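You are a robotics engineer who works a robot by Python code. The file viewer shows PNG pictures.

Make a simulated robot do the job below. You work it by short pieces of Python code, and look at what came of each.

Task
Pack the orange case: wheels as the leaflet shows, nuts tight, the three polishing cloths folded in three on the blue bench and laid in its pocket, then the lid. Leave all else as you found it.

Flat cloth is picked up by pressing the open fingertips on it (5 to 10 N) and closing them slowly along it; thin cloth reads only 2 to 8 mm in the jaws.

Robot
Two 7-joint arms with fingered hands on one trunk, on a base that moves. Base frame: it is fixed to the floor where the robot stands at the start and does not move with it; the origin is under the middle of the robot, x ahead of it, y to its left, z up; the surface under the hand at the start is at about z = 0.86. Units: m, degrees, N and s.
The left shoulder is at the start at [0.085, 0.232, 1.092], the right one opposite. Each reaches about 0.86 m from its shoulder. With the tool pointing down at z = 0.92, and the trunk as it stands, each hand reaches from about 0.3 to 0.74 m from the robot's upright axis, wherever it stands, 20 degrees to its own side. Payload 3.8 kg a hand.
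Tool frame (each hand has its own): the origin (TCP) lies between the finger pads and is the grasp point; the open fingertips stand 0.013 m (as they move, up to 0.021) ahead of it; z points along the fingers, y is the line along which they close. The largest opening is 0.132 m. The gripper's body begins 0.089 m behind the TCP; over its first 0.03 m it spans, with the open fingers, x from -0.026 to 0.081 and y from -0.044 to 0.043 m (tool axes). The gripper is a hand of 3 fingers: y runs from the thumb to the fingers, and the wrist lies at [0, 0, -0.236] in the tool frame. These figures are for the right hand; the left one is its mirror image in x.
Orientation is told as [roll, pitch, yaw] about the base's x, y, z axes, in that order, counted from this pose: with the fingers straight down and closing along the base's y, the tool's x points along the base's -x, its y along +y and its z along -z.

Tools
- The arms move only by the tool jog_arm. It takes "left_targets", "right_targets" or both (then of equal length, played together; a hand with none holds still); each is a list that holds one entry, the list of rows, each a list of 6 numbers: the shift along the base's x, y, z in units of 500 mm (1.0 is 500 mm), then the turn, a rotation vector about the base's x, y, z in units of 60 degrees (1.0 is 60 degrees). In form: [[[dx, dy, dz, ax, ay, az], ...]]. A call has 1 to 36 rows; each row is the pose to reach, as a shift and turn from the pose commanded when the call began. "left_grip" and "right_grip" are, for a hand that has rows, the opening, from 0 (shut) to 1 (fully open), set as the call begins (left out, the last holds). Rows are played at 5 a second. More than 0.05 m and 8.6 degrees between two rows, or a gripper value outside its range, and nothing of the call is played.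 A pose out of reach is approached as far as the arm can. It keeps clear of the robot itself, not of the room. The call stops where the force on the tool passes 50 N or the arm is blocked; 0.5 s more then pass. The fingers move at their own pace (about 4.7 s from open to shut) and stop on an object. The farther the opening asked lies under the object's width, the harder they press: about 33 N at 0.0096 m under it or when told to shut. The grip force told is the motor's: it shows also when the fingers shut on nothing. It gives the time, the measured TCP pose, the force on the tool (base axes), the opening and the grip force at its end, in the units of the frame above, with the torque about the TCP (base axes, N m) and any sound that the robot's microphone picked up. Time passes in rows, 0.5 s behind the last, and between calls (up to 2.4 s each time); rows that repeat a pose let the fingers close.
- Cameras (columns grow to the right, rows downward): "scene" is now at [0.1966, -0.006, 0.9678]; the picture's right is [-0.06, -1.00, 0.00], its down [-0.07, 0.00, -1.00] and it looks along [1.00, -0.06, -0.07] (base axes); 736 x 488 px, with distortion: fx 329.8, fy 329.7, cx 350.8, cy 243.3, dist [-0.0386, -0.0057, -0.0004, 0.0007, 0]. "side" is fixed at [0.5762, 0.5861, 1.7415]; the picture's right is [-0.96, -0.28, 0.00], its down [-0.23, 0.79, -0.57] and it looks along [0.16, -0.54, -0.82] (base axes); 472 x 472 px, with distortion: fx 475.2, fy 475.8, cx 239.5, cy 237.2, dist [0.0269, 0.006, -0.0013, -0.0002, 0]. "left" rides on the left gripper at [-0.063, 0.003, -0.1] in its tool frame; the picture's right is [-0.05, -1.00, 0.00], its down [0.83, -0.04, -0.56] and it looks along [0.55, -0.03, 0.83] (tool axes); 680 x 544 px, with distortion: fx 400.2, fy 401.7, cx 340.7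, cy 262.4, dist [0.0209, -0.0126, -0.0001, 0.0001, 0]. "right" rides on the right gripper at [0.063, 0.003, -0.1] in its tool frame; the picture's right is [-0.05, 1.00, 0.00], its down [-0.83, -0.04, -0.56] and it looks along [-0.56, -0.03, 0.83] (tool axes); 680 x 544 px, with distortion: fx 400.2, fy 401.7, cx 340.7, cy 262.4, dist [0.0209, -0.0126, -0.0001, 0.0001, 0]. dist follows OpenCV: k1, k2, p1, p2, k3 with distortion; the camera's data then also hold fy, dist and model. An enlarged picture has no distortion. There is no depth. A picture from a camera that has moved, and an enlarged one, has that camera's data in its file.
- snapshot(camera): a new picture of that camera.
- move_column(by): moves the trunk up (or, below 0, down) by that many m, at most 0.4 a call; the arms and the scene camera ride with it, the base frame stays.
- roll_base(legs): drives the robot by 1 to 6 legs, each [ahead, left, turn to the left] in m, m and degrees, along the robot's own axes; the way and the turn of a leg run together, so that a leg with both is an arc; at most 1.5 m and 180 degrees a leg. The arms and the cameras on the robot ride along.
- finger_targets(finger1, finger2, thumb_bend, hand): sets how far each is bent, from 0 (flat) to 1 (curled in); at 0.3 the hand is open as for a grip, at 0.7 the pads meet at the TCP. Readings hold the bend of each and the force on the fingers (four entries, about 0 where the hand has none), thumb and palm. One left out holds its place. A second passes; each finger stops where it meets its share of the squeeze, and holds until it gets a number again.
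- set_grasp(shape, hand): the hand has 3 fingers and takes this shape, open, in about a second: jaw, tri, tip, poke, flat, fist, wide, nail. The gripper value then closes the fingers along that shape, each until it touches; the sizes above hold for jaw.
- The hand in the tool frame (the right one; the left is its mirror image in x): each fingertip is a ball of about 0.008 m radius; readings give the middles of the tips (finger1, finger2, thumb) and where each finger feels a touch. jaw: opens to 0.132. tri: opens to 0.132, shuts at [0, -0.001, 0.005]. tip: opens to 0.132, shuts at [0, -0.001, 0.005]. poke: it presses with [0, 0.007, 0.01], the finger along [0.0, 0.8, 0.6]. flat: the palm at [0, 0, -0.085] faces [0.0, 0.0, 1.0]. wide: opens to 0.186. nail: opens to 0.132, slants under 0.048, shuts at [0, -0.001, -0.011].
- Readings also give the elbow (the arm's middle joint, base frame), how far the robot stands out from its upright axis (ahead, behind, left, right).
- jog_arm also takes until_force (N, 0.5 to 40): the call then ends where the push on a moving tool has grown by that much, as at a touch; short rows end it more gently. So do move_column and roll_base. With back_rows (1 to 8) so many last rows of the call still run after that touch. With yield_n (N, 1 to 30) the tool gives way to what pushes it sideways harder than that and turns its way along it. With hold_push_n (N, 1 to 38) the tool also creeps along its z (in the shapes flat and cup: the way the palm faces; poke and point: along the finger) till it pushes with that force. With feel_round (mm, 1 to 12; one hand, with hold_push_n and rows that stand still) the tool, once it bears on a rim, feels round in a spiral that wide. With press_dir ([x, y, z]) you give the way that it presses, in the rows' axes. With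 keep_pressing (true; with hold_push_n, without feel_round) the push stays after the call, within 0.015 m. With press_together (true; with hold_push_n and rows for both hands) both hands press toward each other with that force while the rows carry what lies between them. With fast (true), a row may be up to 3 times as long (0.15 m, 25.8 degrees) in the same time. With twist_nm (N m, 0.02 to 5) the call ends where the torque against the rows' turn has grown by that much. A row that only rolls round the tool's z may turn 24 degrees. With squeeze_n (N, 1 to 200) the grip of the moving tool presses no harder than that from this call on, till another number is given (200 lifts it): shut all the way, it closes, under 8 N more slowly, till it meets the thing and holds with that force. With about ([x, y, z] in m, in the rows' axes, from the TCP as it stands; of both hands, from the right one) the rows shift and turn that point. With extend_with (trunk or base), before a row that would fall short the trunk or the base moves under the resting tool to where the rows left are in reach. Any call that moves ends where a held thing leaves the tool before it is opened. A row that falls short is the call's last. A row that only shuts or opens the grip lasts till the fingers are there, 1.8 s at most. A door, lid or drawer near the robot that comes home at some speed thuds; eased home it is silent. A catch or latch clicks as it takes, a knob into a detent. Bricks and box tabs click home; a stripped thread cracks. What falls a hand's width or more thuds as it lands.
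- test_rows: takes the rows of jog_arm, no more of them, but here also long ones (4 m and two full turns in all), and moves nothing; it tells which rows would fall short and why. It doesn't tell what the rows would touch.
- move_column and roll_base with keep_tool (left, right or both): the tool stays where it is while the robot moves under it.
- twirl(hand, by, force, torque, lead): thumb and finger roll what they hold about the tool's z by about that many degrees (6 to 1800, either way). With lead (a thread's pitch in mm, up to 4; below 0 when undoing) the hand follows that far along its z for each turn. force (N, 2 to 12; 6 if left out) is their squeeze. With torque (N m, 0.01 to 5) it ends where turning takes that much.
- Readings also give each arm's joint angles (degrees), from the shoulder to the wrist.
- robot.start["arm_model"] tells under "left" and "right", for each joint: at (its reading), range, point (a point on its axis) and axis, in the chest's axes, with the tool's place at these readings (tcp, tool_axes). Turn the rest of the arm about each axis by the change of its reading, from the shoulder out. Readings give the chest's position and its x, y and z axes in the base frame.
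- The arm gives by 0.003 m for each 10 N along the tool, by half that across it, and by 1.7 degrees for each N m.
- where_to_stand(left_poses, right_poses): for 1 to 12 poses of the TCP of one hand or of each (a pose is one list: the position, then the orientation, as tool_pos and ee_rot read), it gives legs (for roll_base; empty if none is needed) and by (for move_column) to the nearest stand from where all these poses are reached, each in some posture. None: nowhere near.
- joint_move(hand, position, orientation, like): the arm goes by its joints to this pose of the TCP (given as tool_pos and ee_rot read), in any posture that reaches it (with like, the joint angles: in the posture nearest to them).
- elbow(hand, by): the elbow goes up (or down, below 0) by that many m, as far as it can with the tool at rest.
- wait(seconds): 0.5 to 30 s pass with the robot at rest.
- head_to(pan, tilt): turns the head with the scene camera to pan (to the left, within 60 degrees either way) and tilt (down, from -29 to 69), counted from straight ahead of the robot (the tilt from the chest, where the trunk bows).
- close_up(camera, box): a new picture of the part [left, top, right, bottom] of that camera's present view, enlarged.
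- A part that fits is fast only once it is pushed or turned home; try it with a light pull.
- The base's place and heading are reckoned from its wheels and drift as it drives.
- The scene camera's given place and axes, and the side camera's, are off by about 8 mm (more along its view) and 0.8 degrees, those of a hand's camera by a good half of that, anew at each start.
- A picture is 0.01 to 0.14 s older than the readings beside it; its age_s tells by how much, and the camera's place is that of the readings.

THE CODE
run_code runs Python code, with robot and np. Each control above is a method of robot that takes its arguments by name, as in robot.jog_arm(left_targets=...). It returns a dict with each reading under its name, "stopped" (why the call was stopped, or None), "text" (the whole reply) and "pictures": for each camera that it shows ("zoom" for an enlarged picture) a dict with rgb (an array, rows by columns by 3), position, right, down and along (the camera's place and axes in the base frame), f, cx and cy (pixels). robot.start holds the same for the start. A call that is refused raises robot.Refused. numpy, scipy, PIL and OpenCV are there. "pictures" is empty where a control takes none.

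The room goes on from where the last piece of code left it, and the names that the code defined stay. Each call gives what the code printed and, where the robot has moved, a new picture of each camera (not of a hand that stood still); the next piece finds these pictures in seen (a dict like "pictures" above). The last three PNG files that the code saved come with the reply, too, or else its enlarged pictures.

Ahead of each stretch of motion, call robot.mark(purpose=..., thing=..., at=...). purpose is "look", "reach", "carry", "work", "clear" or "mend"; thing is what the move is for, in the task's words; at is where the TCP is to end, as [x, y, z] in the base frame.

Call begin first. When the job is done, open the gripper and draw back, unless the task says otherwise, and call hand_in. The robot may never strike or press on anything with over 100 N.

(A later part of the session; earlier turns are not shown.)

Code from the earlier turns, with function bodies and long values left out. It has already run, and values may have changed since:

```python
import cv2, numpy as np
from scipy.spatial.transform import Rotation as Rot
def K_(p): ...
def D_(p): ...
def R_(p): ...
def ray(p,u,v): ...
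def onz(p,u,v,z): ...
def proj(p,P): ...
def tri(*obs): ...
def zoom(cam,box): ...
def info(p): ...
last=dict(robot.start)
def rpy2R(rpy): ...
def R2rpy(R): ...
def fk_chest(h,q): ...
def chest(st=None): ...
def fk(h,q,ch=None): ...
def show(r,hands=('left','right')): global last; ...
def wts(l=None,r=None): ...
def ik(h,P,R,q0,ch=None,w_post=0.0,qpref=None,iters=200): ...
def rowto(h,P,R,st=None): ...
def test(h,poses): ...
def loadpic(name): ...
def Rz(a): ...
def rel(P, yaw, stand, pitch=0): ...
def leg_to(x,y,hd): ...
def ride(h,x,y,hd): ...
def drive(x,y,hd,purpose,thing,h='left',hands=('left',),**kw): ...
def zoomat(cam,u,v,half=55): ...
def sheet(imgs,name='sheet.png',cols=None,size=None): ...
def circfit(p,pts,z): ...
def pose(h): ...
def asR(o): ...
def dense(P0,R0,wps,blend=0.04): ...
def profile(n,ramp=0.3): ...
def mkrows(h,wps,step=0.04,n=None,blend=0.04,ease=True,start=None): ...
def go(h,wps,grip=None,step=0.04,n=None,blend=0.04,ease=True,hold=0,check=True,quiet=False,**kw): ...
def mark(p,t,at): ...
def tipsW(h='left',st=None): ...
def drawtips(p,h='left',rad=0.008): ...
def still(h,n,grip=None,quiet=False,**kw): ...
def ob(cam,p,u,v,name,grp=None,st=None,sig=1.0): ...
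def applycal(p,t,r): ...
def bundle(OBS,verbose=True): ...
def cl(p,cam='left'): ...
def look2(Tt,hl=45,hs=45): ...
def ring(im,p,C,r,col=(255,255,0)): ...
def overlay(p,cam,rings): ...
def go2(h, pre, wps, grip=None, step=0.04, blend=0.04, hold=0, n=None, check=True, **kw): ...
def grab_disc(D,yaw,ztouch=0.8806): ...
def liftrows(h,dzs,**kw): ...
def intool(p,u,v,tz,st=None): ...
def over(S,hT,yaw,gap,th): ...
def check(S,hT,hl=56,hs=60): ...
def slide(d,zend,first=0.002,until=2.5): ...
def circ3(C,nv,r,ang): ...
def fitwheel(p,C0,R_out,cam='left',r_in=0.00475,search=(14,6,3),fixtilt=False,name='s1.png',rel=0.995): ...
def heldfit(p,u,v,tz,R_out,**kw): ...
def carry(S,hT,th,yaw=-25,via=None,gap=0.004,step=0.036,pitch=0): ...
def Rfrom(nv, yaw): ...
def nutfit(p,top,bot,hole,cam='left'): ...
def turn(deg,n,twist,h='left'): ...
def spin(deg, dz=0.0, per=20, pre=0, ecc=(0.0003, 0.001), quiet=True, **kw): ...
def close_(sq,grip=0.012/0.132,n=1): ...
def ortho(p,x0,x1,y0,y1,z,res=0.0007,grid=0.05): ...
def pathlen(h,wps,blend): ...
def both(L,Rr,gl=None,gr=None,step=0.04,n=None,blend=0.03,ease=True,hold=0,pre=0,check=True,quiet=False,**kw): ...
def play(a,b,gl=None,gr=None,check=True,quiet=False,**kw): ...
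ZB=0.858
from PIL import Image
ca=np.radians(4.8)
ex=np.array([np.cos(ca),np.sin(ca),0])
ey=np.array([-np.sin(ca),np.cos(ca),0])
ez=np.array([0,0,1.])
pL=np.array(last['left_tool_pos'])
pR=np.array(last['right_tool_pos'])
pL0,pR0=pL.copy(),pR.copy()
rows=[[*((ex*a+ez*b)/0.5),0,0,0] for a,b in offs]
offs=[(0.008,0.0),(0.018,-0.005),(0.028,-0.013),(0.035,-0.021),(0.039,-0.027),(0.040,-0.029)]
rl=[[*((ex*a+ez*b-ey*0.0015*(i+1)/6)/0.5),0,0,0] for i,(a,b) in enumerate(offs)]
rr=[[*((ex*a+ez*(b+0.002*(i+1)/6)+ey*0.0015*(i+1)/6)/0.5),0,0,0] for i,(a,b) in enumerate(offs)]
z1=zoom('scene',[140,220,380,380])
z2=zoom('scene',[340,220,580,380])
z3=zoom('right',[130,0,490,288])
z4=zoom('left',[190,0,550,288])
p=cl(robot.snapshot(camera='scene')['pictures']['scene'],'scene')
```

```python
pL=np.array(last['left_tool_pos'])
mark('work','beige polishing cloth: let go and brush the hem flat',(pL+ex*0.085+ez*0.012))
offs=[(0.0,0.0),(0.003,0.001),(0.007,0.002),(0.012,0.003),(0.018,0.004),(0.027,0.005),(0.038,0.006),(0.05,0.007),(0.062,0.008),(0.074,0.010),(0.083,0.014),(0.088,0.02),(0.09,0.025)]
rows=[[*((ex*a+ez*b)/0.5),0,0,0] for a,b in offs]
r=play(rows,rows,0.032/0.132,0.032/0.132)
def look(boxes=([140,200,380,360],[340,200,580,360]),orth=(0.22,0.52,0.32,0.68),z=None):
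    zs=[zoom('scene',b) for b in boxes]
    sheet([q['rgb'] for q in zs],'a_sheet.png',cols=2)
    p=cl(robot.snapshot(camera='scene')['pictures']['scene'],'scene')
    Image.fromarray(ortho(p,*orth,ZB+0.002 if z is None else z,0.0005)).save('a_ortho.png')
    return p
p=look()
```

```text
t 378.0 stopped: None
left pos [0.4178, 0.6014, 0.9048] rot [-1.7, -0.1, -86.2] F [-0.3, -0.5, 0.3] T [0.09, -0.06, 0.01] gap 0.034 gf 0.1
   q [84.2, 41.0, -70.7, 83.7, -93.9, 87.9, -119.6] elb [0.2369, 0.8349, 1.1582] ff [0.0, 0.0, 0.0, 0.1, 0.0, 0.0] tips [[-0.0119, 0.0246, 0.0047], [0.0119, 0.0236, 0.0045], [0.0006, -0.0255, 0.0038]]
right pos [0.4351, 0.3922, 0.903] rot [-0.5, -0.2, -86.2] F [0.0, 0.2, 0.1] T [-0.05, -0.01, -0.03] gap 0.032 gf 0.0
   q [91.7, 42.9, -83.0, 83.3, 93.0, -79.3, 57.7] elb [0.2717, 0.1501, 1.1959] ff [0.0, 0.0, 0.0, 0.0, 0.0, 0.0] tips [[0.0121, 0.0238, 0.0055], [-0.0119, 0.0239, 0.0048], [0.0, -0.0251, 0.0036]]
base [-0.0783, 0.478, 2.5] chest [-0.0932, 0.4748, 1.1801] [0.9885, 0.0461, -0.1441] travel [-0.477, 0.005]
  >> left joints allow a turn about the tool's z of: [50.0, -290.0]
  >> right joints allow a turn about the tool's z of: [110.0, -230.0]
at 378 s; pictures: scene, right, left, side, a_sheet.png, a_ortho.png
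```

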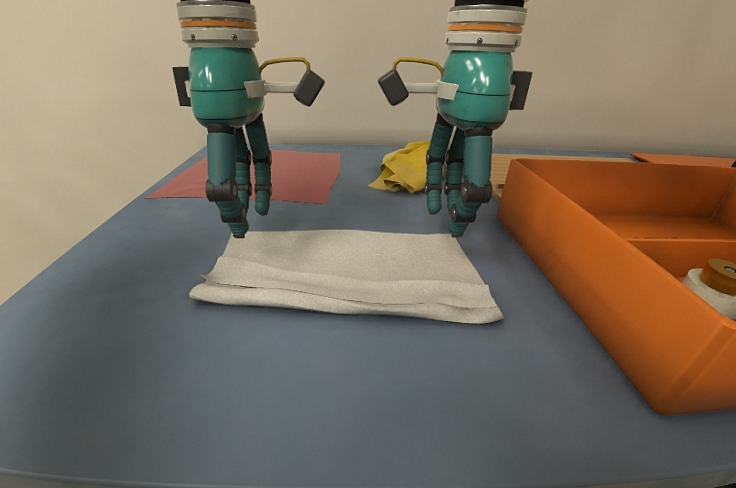

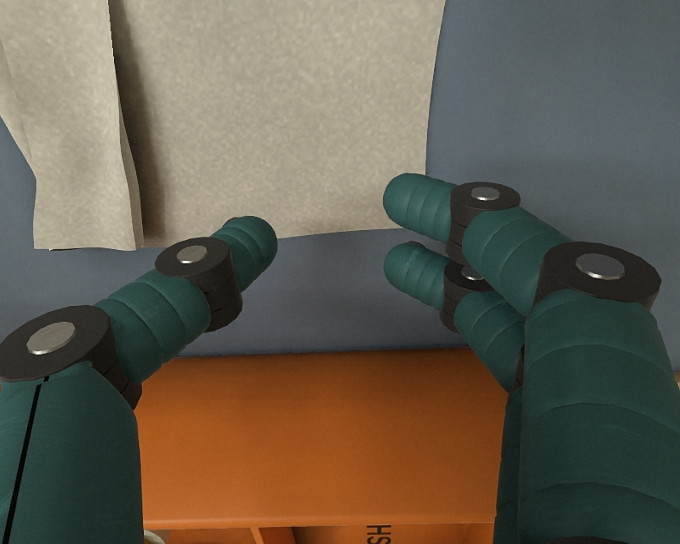

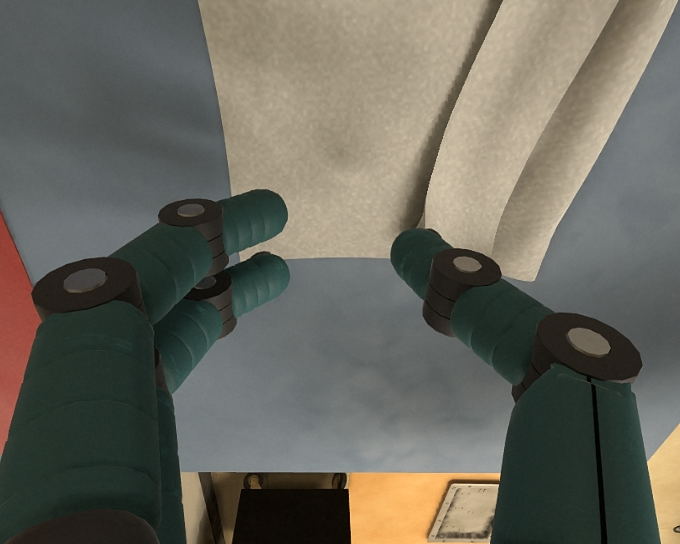

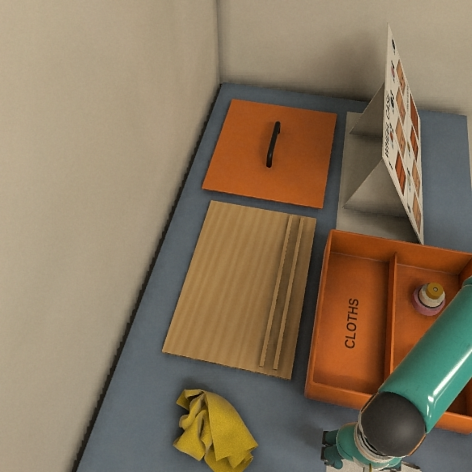

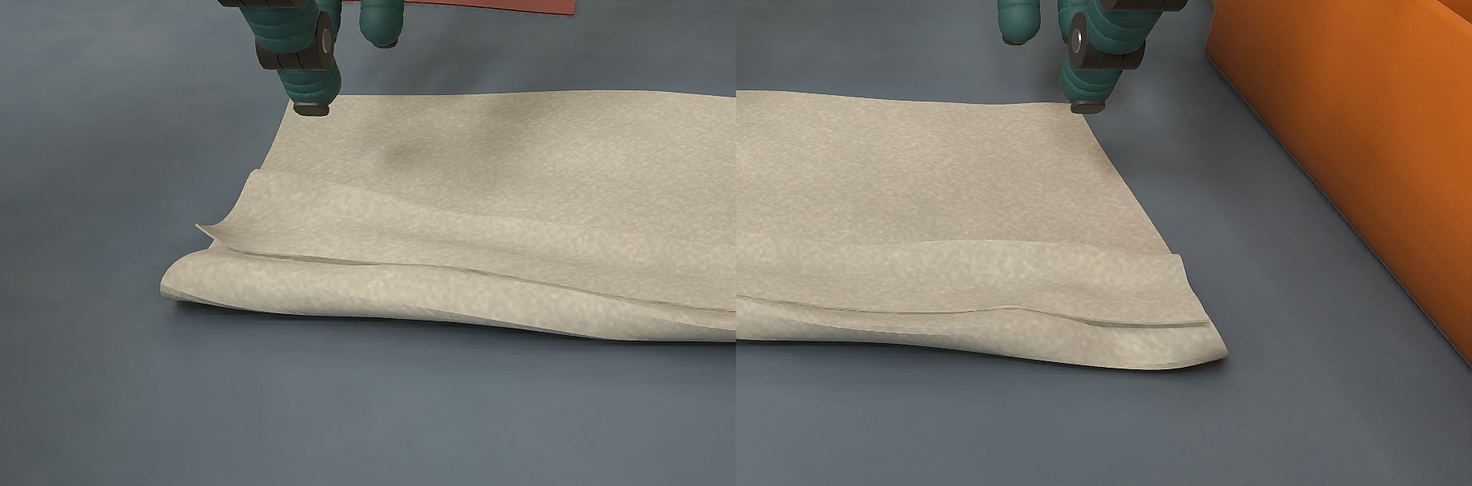

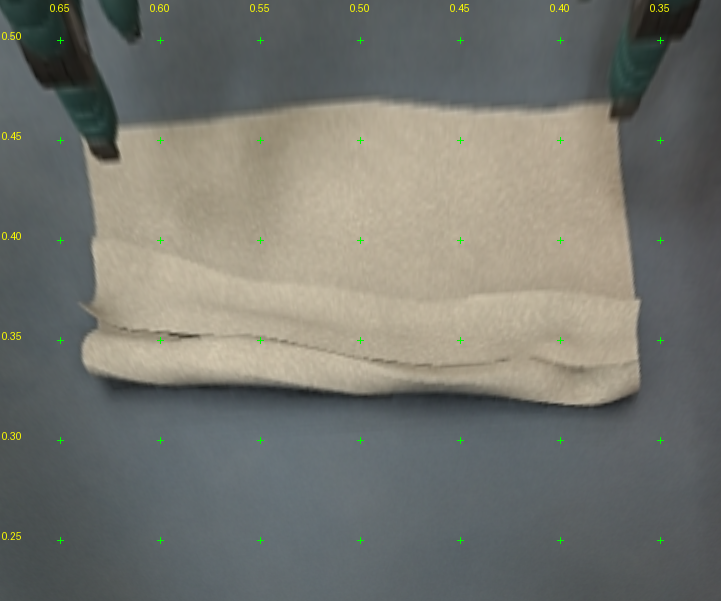

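```python
S=cl(robot.snapshot(camera='scene')['pictures']['scene'],'scene'); Lc=cl(robot.snapshot(camera='left')['pictures']['left'],'left'); Rc=cl(robot.snapshot(camera='right')['pictures']['right'],'right')
print('apex right end',tri((S,488,285),(Rc,141,248)))
print('hem edge right end',tri((S,497,306),(Rc,34,247)))
print('main fold left end',tri((S,190,293),(Lc,535,281)))
print('far right corner', onz(Rc,426,228,ZB), 'far left',onz(Lc,240,259,ZB))
for z in (0.865,0.872,0.88):
    print(z,'L apex',[np.round(onz(Lc,u,v,z),4) for u,v in [(425,215),(430,180),(450,110),(500,5)]])
    print(z,'S apex',[np.round(onz(S,u,v,z),4) for u,v in [(220,256),(250,259),(290,270),(350,277),(430,280),(488,285)]])
    print(z,'R apex',[np.round(onz(Rc,u,v,z),4) for u,v in [(141,245),(135,170),(120,90),(110,5)]])
a=ortho(Lc,0.28,0.50,0.45,0.68,0.872,0.0004); b=ortho(Rc,0.28,0.50,0.32,0.55,0.872,0.0004); c=ortho(S,0.28,0.50,0.32,0.68,0.872,0.0004)
sheet([a,b],'a_sheet.png'); Image.fromarray(c).save('a_ortho.png')
```

```text
apex right end (array([0.3577, 0.3671, 0.8684]), [0.0015, 0.0015])
hem edge right end (array([0.3216, 0.3719, 0.8756]), [0.0009, 0.0009])
main fold left end (array([0.3262, 0.6281, 0.8714]), [0.0008, 0.0008])
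far right corner [0.4736 0.3744 0.858 ] far left [0.456  0.6358 0.858 ]
0.865 L apex [array([0.3797, 0.6033, 0.865 ]), array([0.3811, 0.5884, 0.865 ]), array([0.3801, 0.5625, 0.865 ]), array([0.3727, 0.5308, 0.865 ])]
0.865 S apex [array([0.3937, 0.6296, 0.865 ]), array([0.3905, 0.5968, 0.865 ]), array([0.3745, 0.5522, 0.865 ]), array([0.3673, 0.493 , 0.865 ]), array([0.3675, 0.4169, 0.865 ]), array([0.3632, 0.3631, 0.865 ])]
0.865 R apex [array([0.3565, 0.3681, 0.865 ]), array([0.3628, 0.4001, 0.865 ]), array([0.3654, 0.4272, 0.865 ]), array([0.3693, 0.4505, 0.865 ])]
0.872 L apex [array([0.3819, 0.6   , 0.872 ]), array([0.3833, 0.5858, 0.872 ]), array([0.3823, 0.5611, 0.872 ]), array([0.3752, 0.531 , 0.872 ])]
0.872 S apex [array([0.3836, 0.6243, 0.872 ]), array([0.3805, 0.5927, 0.872 ]), array([0.3651, 0.5497, 0.872 ]), array([0.3581, 0.4927, 0.872 ]), array([0.3583, 0.4194, 0.872 ]), array([0.3541, 0.3676, 0.872 ])]
0.872 R apex [array([0.3606, 0.3725, 0.872 ]), array([0.3666, 0.4029, 0.872 ]), array([0.369 , 0.4286, 0.872 ]), array([0.3728, 0.4507, 0.872 ])]
0.88 L apex [array([0.3845, 0.5962, 0.88  ]), array([0.3858, 0.5829, 0.88  ]), array([0.3848, 0.5596, 0.88  ]), array([0.3782, 0.5312, 0.88  ])]
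0.88 S apex [array([0.372 , 0.6183, 0.88  ]), array([0.3691, 0.5881, 0.88  ]), array([0.3543, 0.5469, 0.88  ]), array([0.3476, 0.4924, 0.88  ]), array([0.3479, 0.4223, 0.88  ]), array([0.3438, 0.3727, 0.88  ])]
0.88 R apex [array([0.3653, 0.3774, 0.88  ]), array([0.3709, 0.406 , 0.88  ]), array([0.3732, 0.4302, 0.88  ]), array([0.3767, 0.451 , 0.88  ])]
at 378 s; pictures: a_sheet.png, a_ortho.png
```

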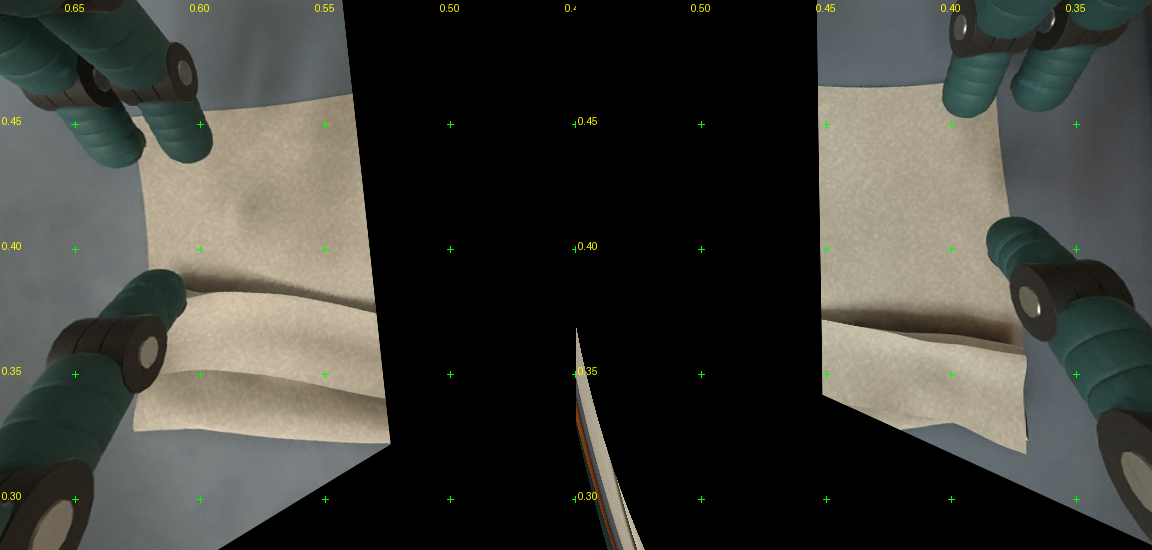

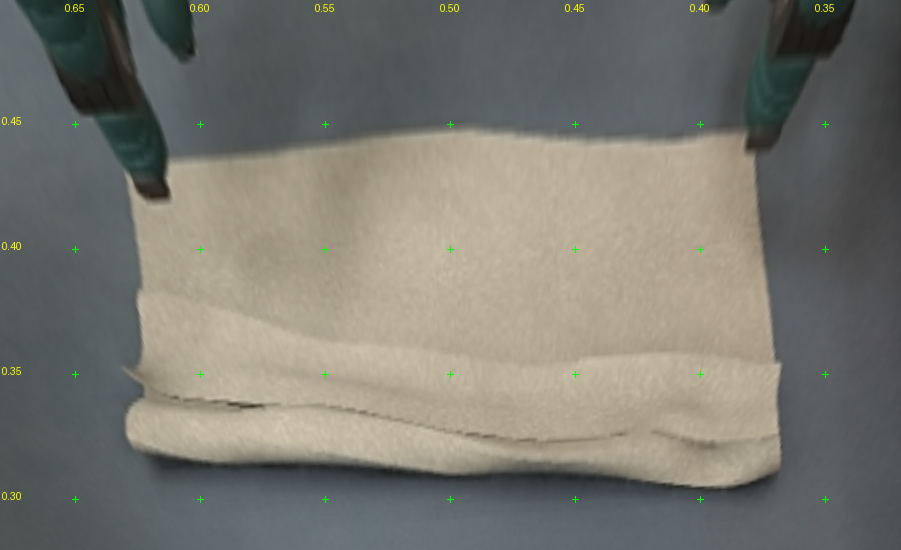

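```python
def Rtool(yaw,tiltY=0.0):
    # yaw about z, then tilt about the cloth's ey axis (+ = fingers lower)
    return Rot.from_rotvec(np.radians(tiltY)*ey).as_matrix()@rpy2R([0,0,yaw])
print(R2rpy(Rtool(-86.2,1.5)))
tL=np.array([0.385,0.600,0.886]); tR=np.array([0.366,0.397,0.884])
mark('mend','beige polishing cloth: spread the turned-back hem flat again',tL-[0,0,0.012])
r=both([(tL+[0.004,0,0.014],Rtool(-86.2,2.5)),(tL,Rtool(-86.2,2.5))],[(tR+[0.006,0,0.016],Rtool(-86.2,1.6)),(tR,Rtool(-86.2,1.6))],step=0.02,blend=0.012)
p=look()
```

```text
[ -1.4998  -0.0262 -86.1997]
t 379.5 stopped: None
left pos [0.3859, 0.6001, 0.8863] rot [-2.1, -0.1, -86.3] F [-0.1, -0.2, 0.5] T [0.03, -0.03, 0.02] gap 0.034 gf 0.1
   q [81.6, 43.2, -71.5, 91.6, -95.3, 86.6, -114.4] elb [0.229, 0.849, 1.1478] ff [0.0, 0.1, 0.0, 0.0, 0.1, 0.1] tips [[-0.0119, 0.0246, 0.0047], [0.0119, 0.0236, 0.0045], [0.0006, -0.0255, 0.0038]]
right pos [0.3657, 0.397, 0.8838] rot [-1.9, 0.0, -86.2] F [0.3, -0.1, 0.1] T [0.0, 0.03, -0.02] gap 0.032 gf 0.1
   q [90.3, 46.6, -85.2, 99.1, 90.8, -76.5, 69.6] elb [0.2651, 0.1291, 1.193] ff [0.0, 0.1, 0.0, 0.0, 0.0, 0.0] tips [[0.0121, 0.0238, 0.0055], [-0.0119, 0.0239, 0.0048], [0.0, -0.0251, 0.0036]]
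base [-0.0783, 0.478, 2.5] chest [-0.093, 0.4748, 1.1799] [0.9884, 0.0461, -0.1449] travel [-0.477, 0.005]
  >> left joints allow a turn about the tool's z of: [50.0, -290.0]
  >> right joints allow a turn about the tool's z of: [100.0, -240.0]
at 380 s; pictures: scene, right, left, side, a_sheet.png, a_ortho.png
```

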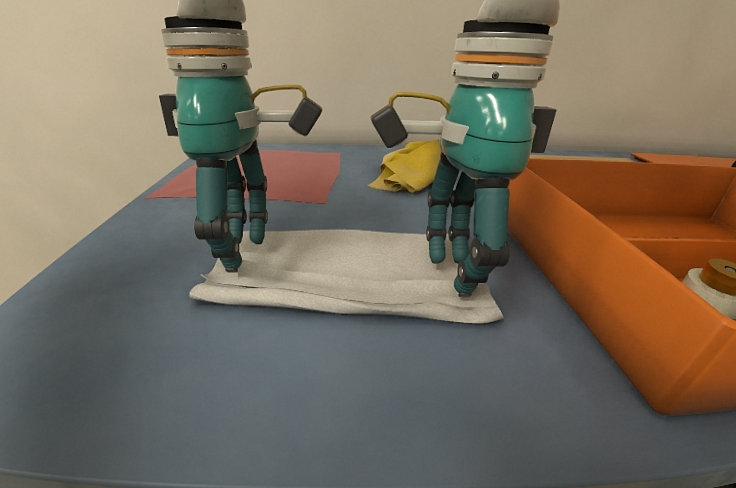

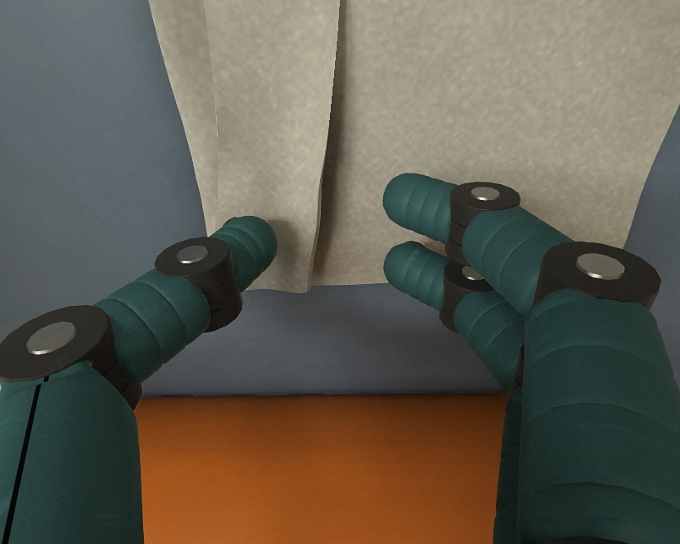

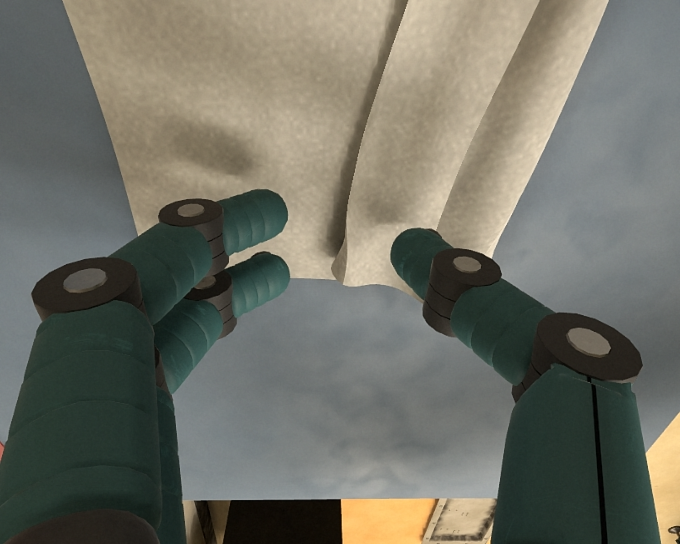

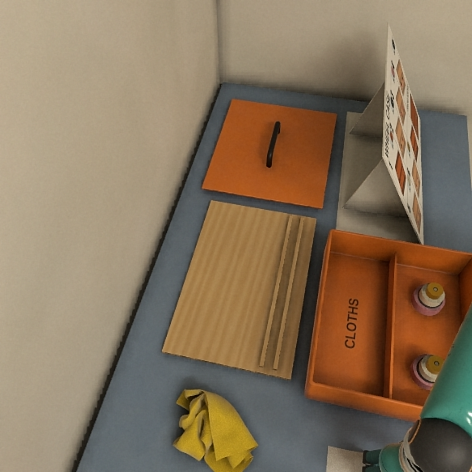

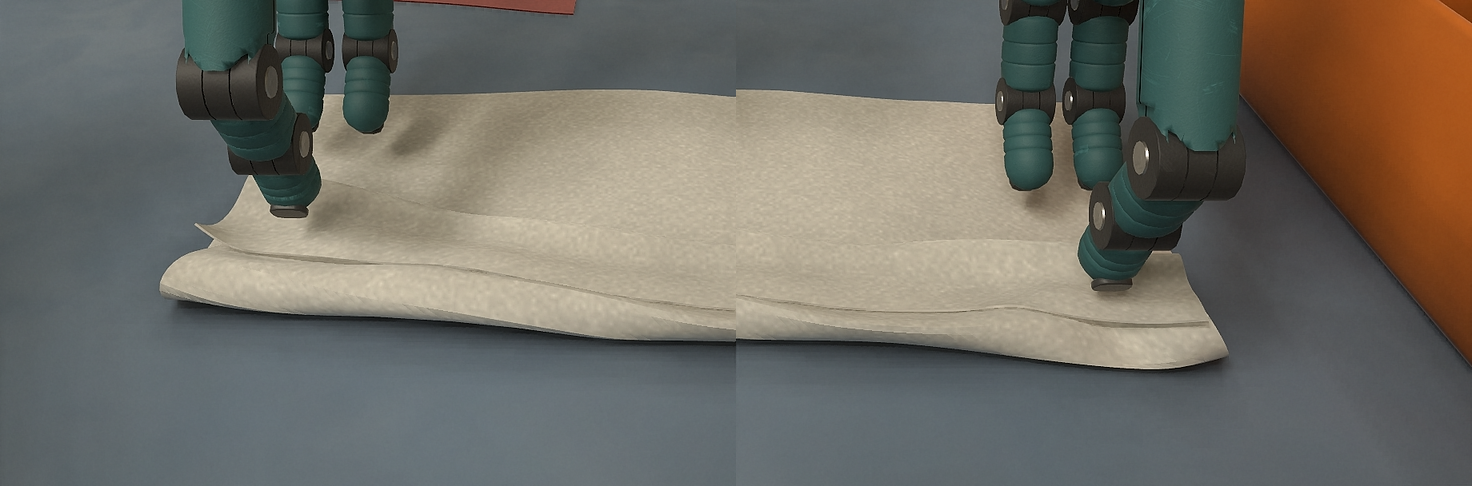

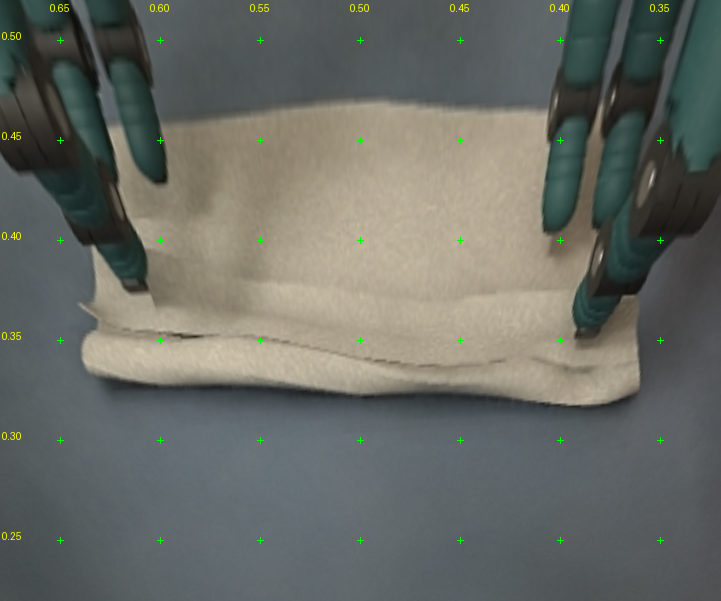

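```python
rows=[[0,0,-d/0.5,0,0,0] for d in (0.004,0.008,0.010,0.010,0.010,0.010,0.010)]
r=play(rows,rows,hold_push_n=5)
print(last['left_mean force'],last['right_mean force'])
```

```text
t 381.3 stopped: None
left pos [0.3855, 0.5998, 0.8713] rot [-1.9, -0.2, -86.3] F [0.1, -0.1, 4.9] T [0.04, -0.09, 0.01] gap 0.026 gf 1.2
   q [80.4, 42.6, -72.2, 91.0, -96.7, 85.2, -114.7] elb [0.2279, 0.848, 1.14] ff [0.0, 0.1, 0.0, 0.1, 0.1, 0.0] tips [[-0.0122, 0.018, 0.0046], [0.0114, 0.0174, 0.0043], [0.0, -0.0191, 0.0033]]
right pos [0.366, 0.3972, 0.8701] rot [-1.8, 0.0, -86.2] F [0.1, -0.9, 5.2] T [-0.01, -0.06, -0.03] gap 0.0323 gf 0.1
   q [89.0, 45.8, -85.7, 98.3, 89.4, -75.5, 69.5] elb [0.2651, 0.131, 1.1851] ff [0.0, 0.1, 0.0, 0.1, 0.1, 0.1] tips [[0.0119, 0.0225, 0.0053], [-0.0119, 0.0239, 0.0048], [0.0, -0.0251, 0.0036]]
base [-0.0783, 0.478, 2.5] chest [-0.0936, 0.4748, 1.1799] [0.9884, 0.0461, -0.1445] travel [-0.477, 0.005]
  >> left joints allow a turn about the tool's z of: [50.0, -290.0]
  >> right joints allow a turn about the tool's z of: [100.0, -240.0]
[0.25, -0.35, 4.97] [0.42, -0.71, 6.22]
at 381 s; pictures: scene, right, left, side
```

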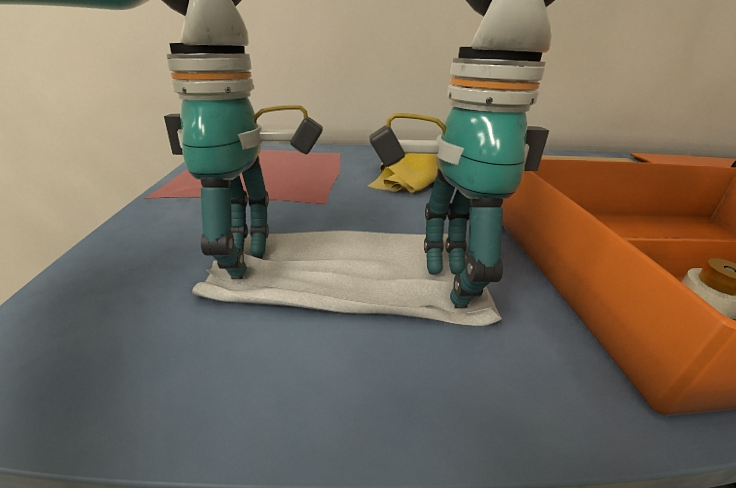

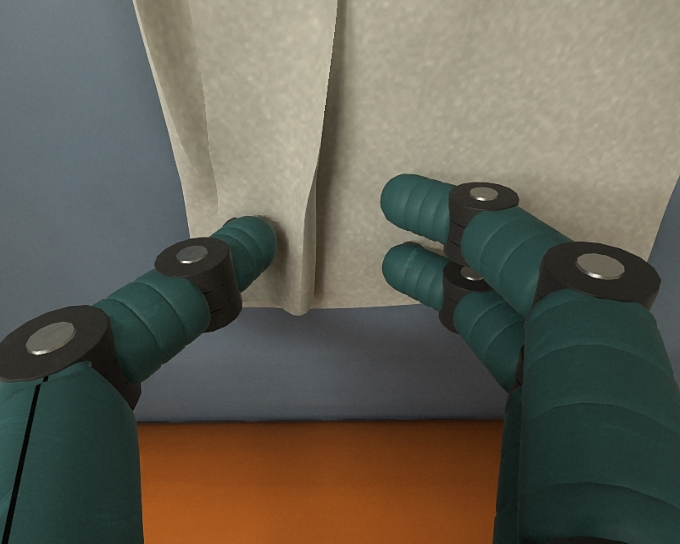

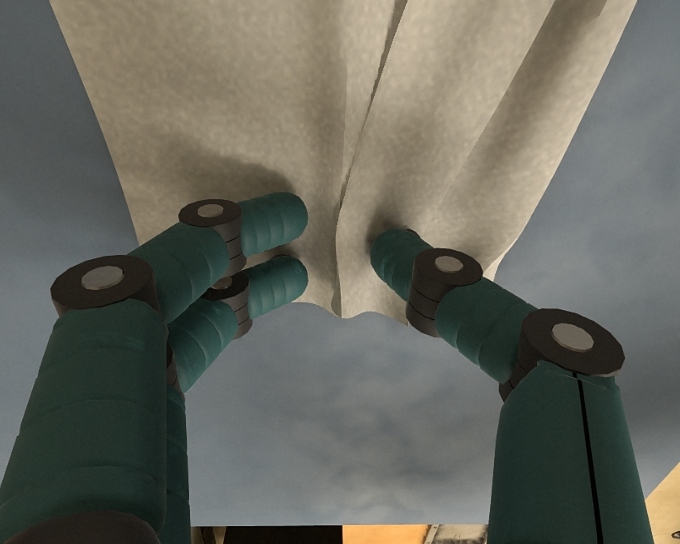

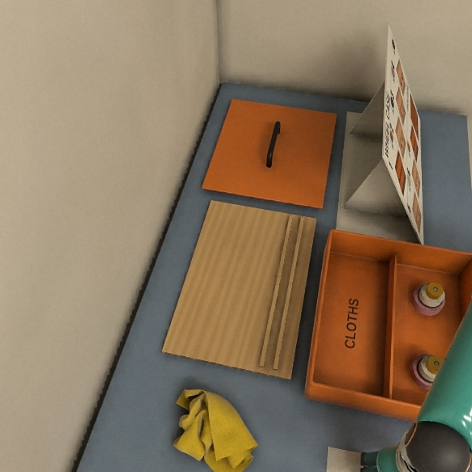

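```python
def tiltrows(deg,n,hold=0,shift=np.zeros(3)):
    rows=[]
    for i in range(n):
        f=(i+1)/n
        rows.append([*(np.array(shift)*f/0.5),*(ey*deg*f/60)])
    return rows+[rows[-1]]*hold
r=play(tiltrows(-1.3,3,6),tiltrows(-1.3,3,6),0.55,0.55,hold_push_n=5,squeeze_n=22)
print(last['left_mean force'],last['right_mean force'])
```

```text
t 383.6 stopped: None
left pos [0.3858, 0.6009, 0.8718] rot [-0.4, 0.0, -86.4] F [1.1, -0.5, 6.2] T [0.09, -0.22, 0.0] gap 0.0435 gf 1.4
   q [80.4, 43.1, -72.5, 92.6, -98.1, 84.6, -113.5] elb [0.2269, 0.851, 1.1409] ff [0.0, 0.0, 0.0, 0.0, 0.1, 0.0] tips [[-0.012, 0.0294, 0.0048], [0.0122, 0.0303, 0.0048], [-0.0001, -0.0275, 0.0041]]
right pos [0.3669, 0.3977, 0.8692] rot [0.2, 0.2, -86.1] F [1.3, 0.4, 5.9] T [0.01, -0.25, -0.01] gap 0.0712 gf 0.0
   q [88.9, 46.4, -86.0, 100.1, 87.1, -74.4, 71.2] elb [0.2641, 0.1269, 1.1851] ff [0.0, 0.0, 0.1, 0.0, 0.0, 0.1] tips [[0.0115, 0.0419, 0.005], [-0.0115, 0.0428, 0.005], [0.0, -0.0458, 0.0039]]
base [-0.0783, 0.478, 2.5] chest [-0.0935, 0.4749, 1.1799] [0.9884, 0.0461, -0.1444] travel [-0.477, 0.005]
  >> left joints allow a turn about the tool's z of: [50.0, -300.0]
  >> right joints allow a turn about the tool's z of: [100.0, -240.0]
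[0.35, -0.41, 5.25] [1.24, 0.06, 5.32]
at 384 s; pictures: scene, right, left, side
```

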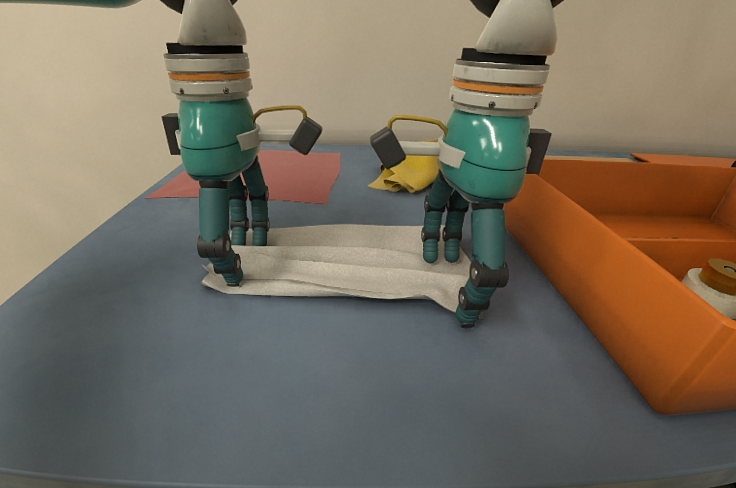

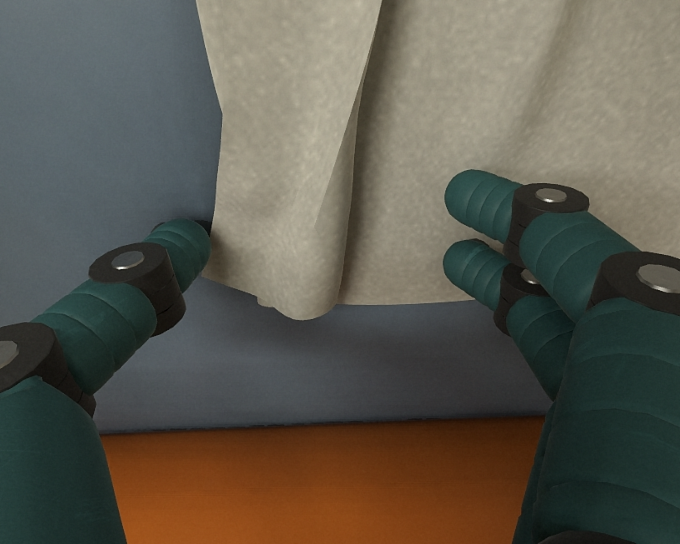

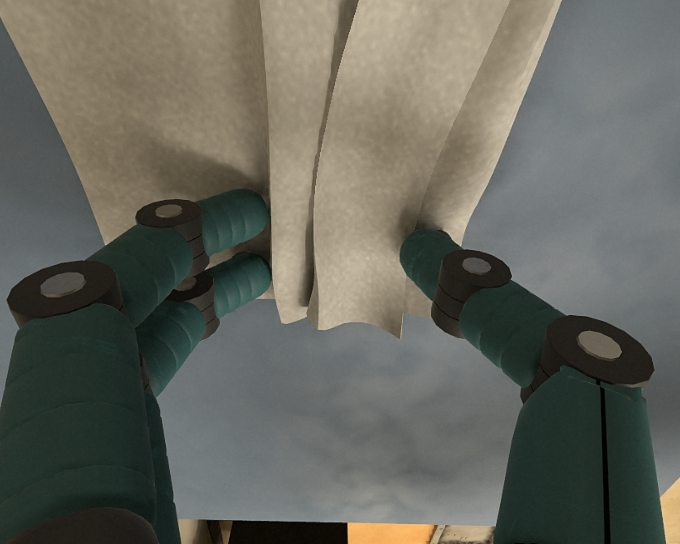

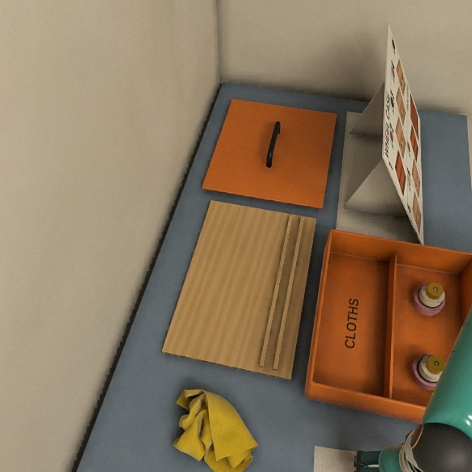

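```python
z1=zoom('scene',[170,200,370,333]); z2=zoom('scene',[330,210,530,343]); z3=zoom('right',[130,100,490,388]); z4=zoom('left',[150,100,510,388])
sheet([z['rgb'] for z in (z1,z2,z4,z3)],'a_sheet.png',cols=2)
p=cl(robot.snapshot(camera='scene')['pictures']['scene'],'scene')
Image.fromarray(ortho(p,0.25,0.55,0.32,0.68,ZB+0.004,0.0005)).save('a_ortho.png')
print(last['text'])
```

```text
time: 0.0
left_tool_pos: [0.4909, 0.294, 1.0526]
left_ee_rot: [-0.3, 0.2, 0.1]
left_wrist_force: [0.0, 0.0, 0.0]
left_torque: [0.0, 0.0, 0.0]
left_finger_gap: 0.132
left_finger_force: 0.0
left_shape: jaw
left_bend: [0.3, 0.3, 0.3]
left_finger forces: [0.0, 0.0, 0.0, 0.1, 0.0, 0.0]
left_fingertips: [[-0.0117, 0.0741, 0.005], [0.0118, 0.0745, 0.0051], [-0.0003, -0.0754, 0.004]]
left_joint angles: [150.3, 84.1, -103.7, 96.7, -62.0, 96.7, -49.4]
left_elbow: [0.251, 0.466, 1.2411]
right_tool_pos: [0.293, -0.0809, 1.0957]
right_ee_rot: [0.0, 0.5, -0.1]
right_wrist_force: [0.0, 0.0, 0.0]
right_torque: [0.0, 0.0, 0.0]
right_finger_gap: 0.132
right_finger_force: 0.1
right_shape: jaw
right_bend: [0.3, 0.3, 0.3]
right_finger forces: [0.0, 0.1, 0.1, 0.0, 0.0, 0.0]
right_fingertips: [[0.0122, 0.0732, 0.005], [-0.0115, 0.0743, 0.0048], [-0.0004, -0.0748, 0.0033]]
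right_joint angles: [147.5, 63.3, -66.9, 122.0, 134.8, -97.3, 7.8]
right_elbow: [0.3129, -0.3731, 1.2732]
trunk travel left (down, up): [-0.374, 0.108]
robot x, y, heading: [0.0033, 0.0008, -0.1]
stands out: [0.58, 0.28, 0.54, 0.44]
chest position: [0.0414, 0.0001, 1.0734]
chest axes: [[0.8921, 0.0, -0.4519], [0.0, 1.0, 0.0], [0.4519, 0.0, 0.8921]]
head pan, tilt: [-3.4, 4.1]
at 384 s; pictures: a_sheet.png, a_ortho.png
```

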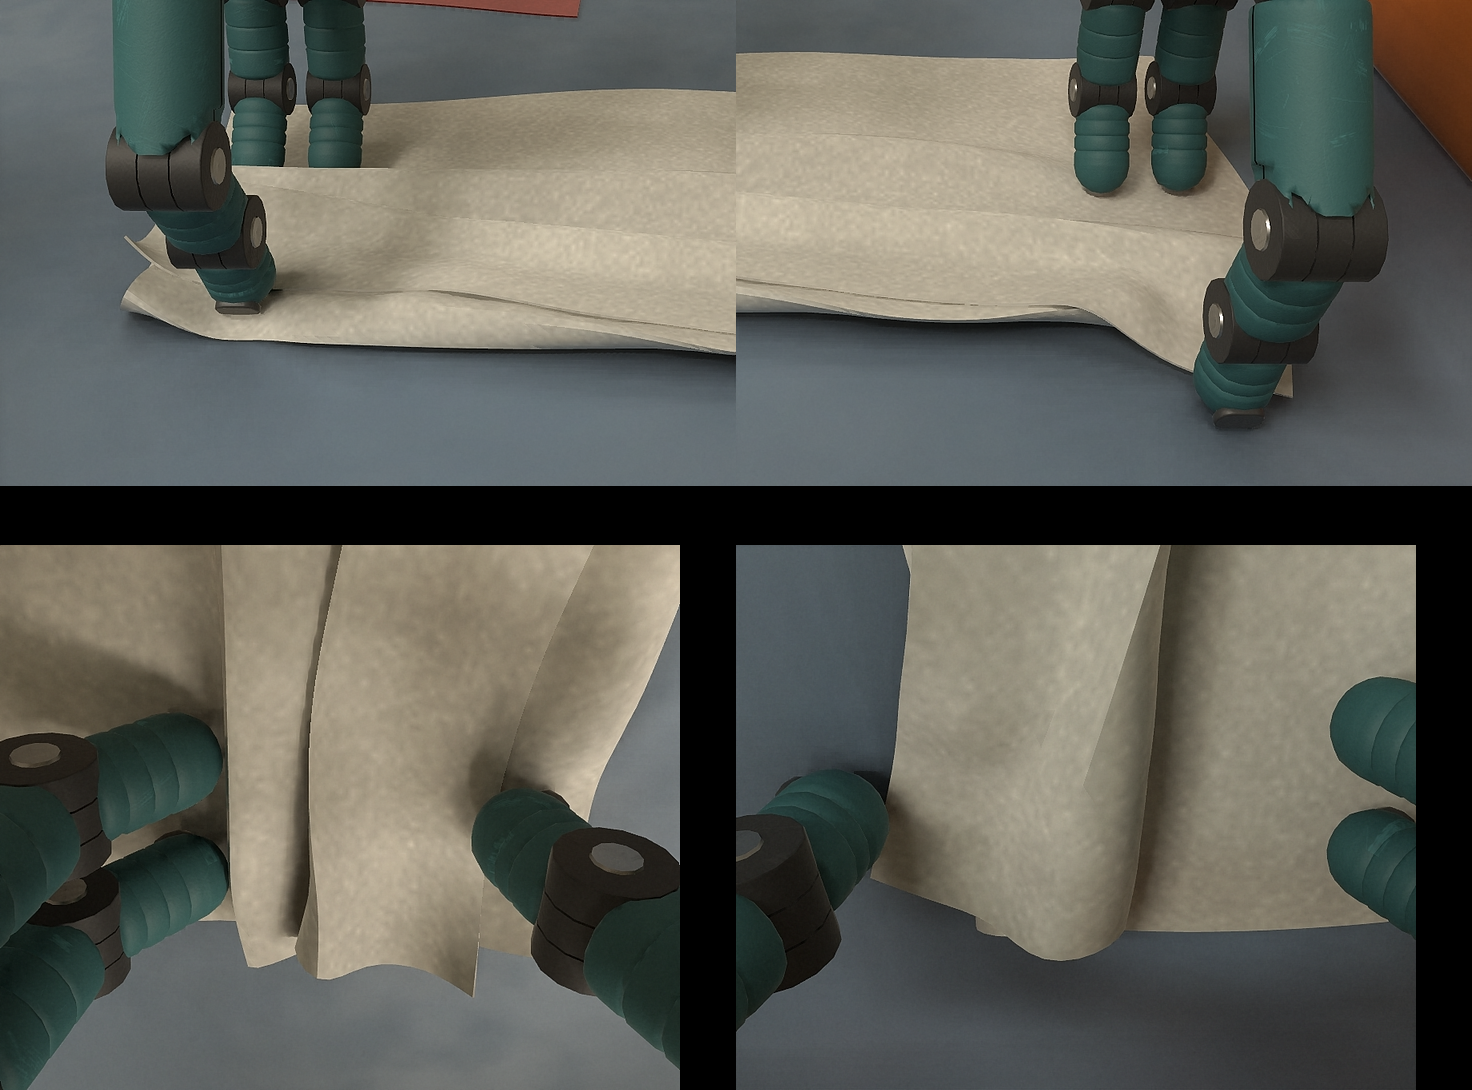

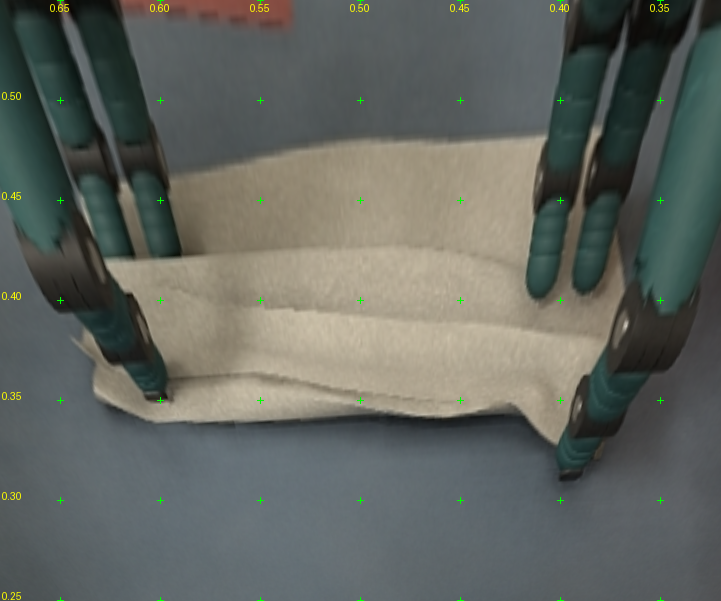

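```python
pL=np.array(last['left_tool_pos'])
mark('mend','beige polishing cloth: draw out the buckle in the lower layer',pL+ex*0.02)
r=play(tiltrows(-0.8,7,1,ex*0.02),None,0.085/0.132,None,hold_push_n=3)
p=look(orth=(0.25,0.55,0.32,0.68))
```

```text
Traceback (most recent call last):
  File "code112", line 3, in <module>
    r=play(tiltrows(-0.8,7,1,ex*0.02),None,0.085/0.132,None,hold_push_n=3)
  File "code95", line 11, in play
    t=robot.test_rows(left_targets=[a],right_targets=[b])['text']
      ~~~~~~~~~~~~~~~^^^^^^^^^^^^^^^^^^^^^^^^^^^^^^^^^^^^
Refused: the rows must be a list of 1 to 36 entries
at 384 s; pictures: none, as the robot has not moved
```

```python
def pl(a=None,b=None,gl=None,gr=None,check=True,quiet=False,**kw):
    args={}
    if a is not None: args['left_targets']=[[list(map(float,x)) for x in a]]
    if b is not None: args['right_targets']=[[list(map(float,x)) for x in b]]
    if check:
        t=robot.test_rows(**args)['text']
        if 'short' in t and 'no row' not in t.lower() and 'none' not in t.lower():
            print('TEST:',t)
    if a is not None and gl is not None: args['left_grip']=float(gl)
    if b is not None and gr is not None: args['right_grip']=float(gr)
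    r=robot.jog_arm(**args,**kw)
    show(r,[h for h,x in (('left',a),('right',b)) if x is not None])
    return r
print(robot.test_rows(left_targets=[tiltrows(-0.8,7,1,ex*0.02)])['text'])
r=pl(tiltrows(-0.8,7,1,ex*0.02),None,0.085/0.132,None,hold_push_n=3)
print(last['left_tool_pos'],r['left_tool_pos'])
p=look(orth=(0.25,0.55,0.32,0.68))
```

```text
every row is in reach
left fingertips at the last pose, as now bent (base frame): [[0.436, 0.592, 0.865], [0.434, 0.616, 0.865], [0.377, 0.601, 0.866]]
t 385.6 stopped: None
left pos [0.4054, 0.6019, 0.8717] rot [-0.1, 0.0, -86.4] F [-0.1, -0.7, 3.9] T [0.07, -0.25, 0.0] gap 0.0865 gf 0.0
   q [81.1, 41.6, -72.5, 87.6, -97.9, 84.3, -116.8] elb [0.2312, 0.8419, 1.1419] ff [0.0, 0.0, 0.0, 0.0, 0.1, 0.0] tips [[-0.012, 0.0513, 0.005], [0.0123, 0.051, 0.0058], [0.0004, -0.0523, 0.0045]]
base [-0.0783, 0.478, 2.5] chest [-0.0936, 0.4748, 1.18] [0.9885, 0.0461, -0.1442] travel [-0.477, 0.005]
  >> left joints allow a turn about the tool's z of: [50.0, -300.0]
[0.4054, 0.6019, 0.8717] [0.4054, 0.6019, 0.8717]
at 386 s; pictures: scene, left, side, a_sheet.png, a_ortho.png
```

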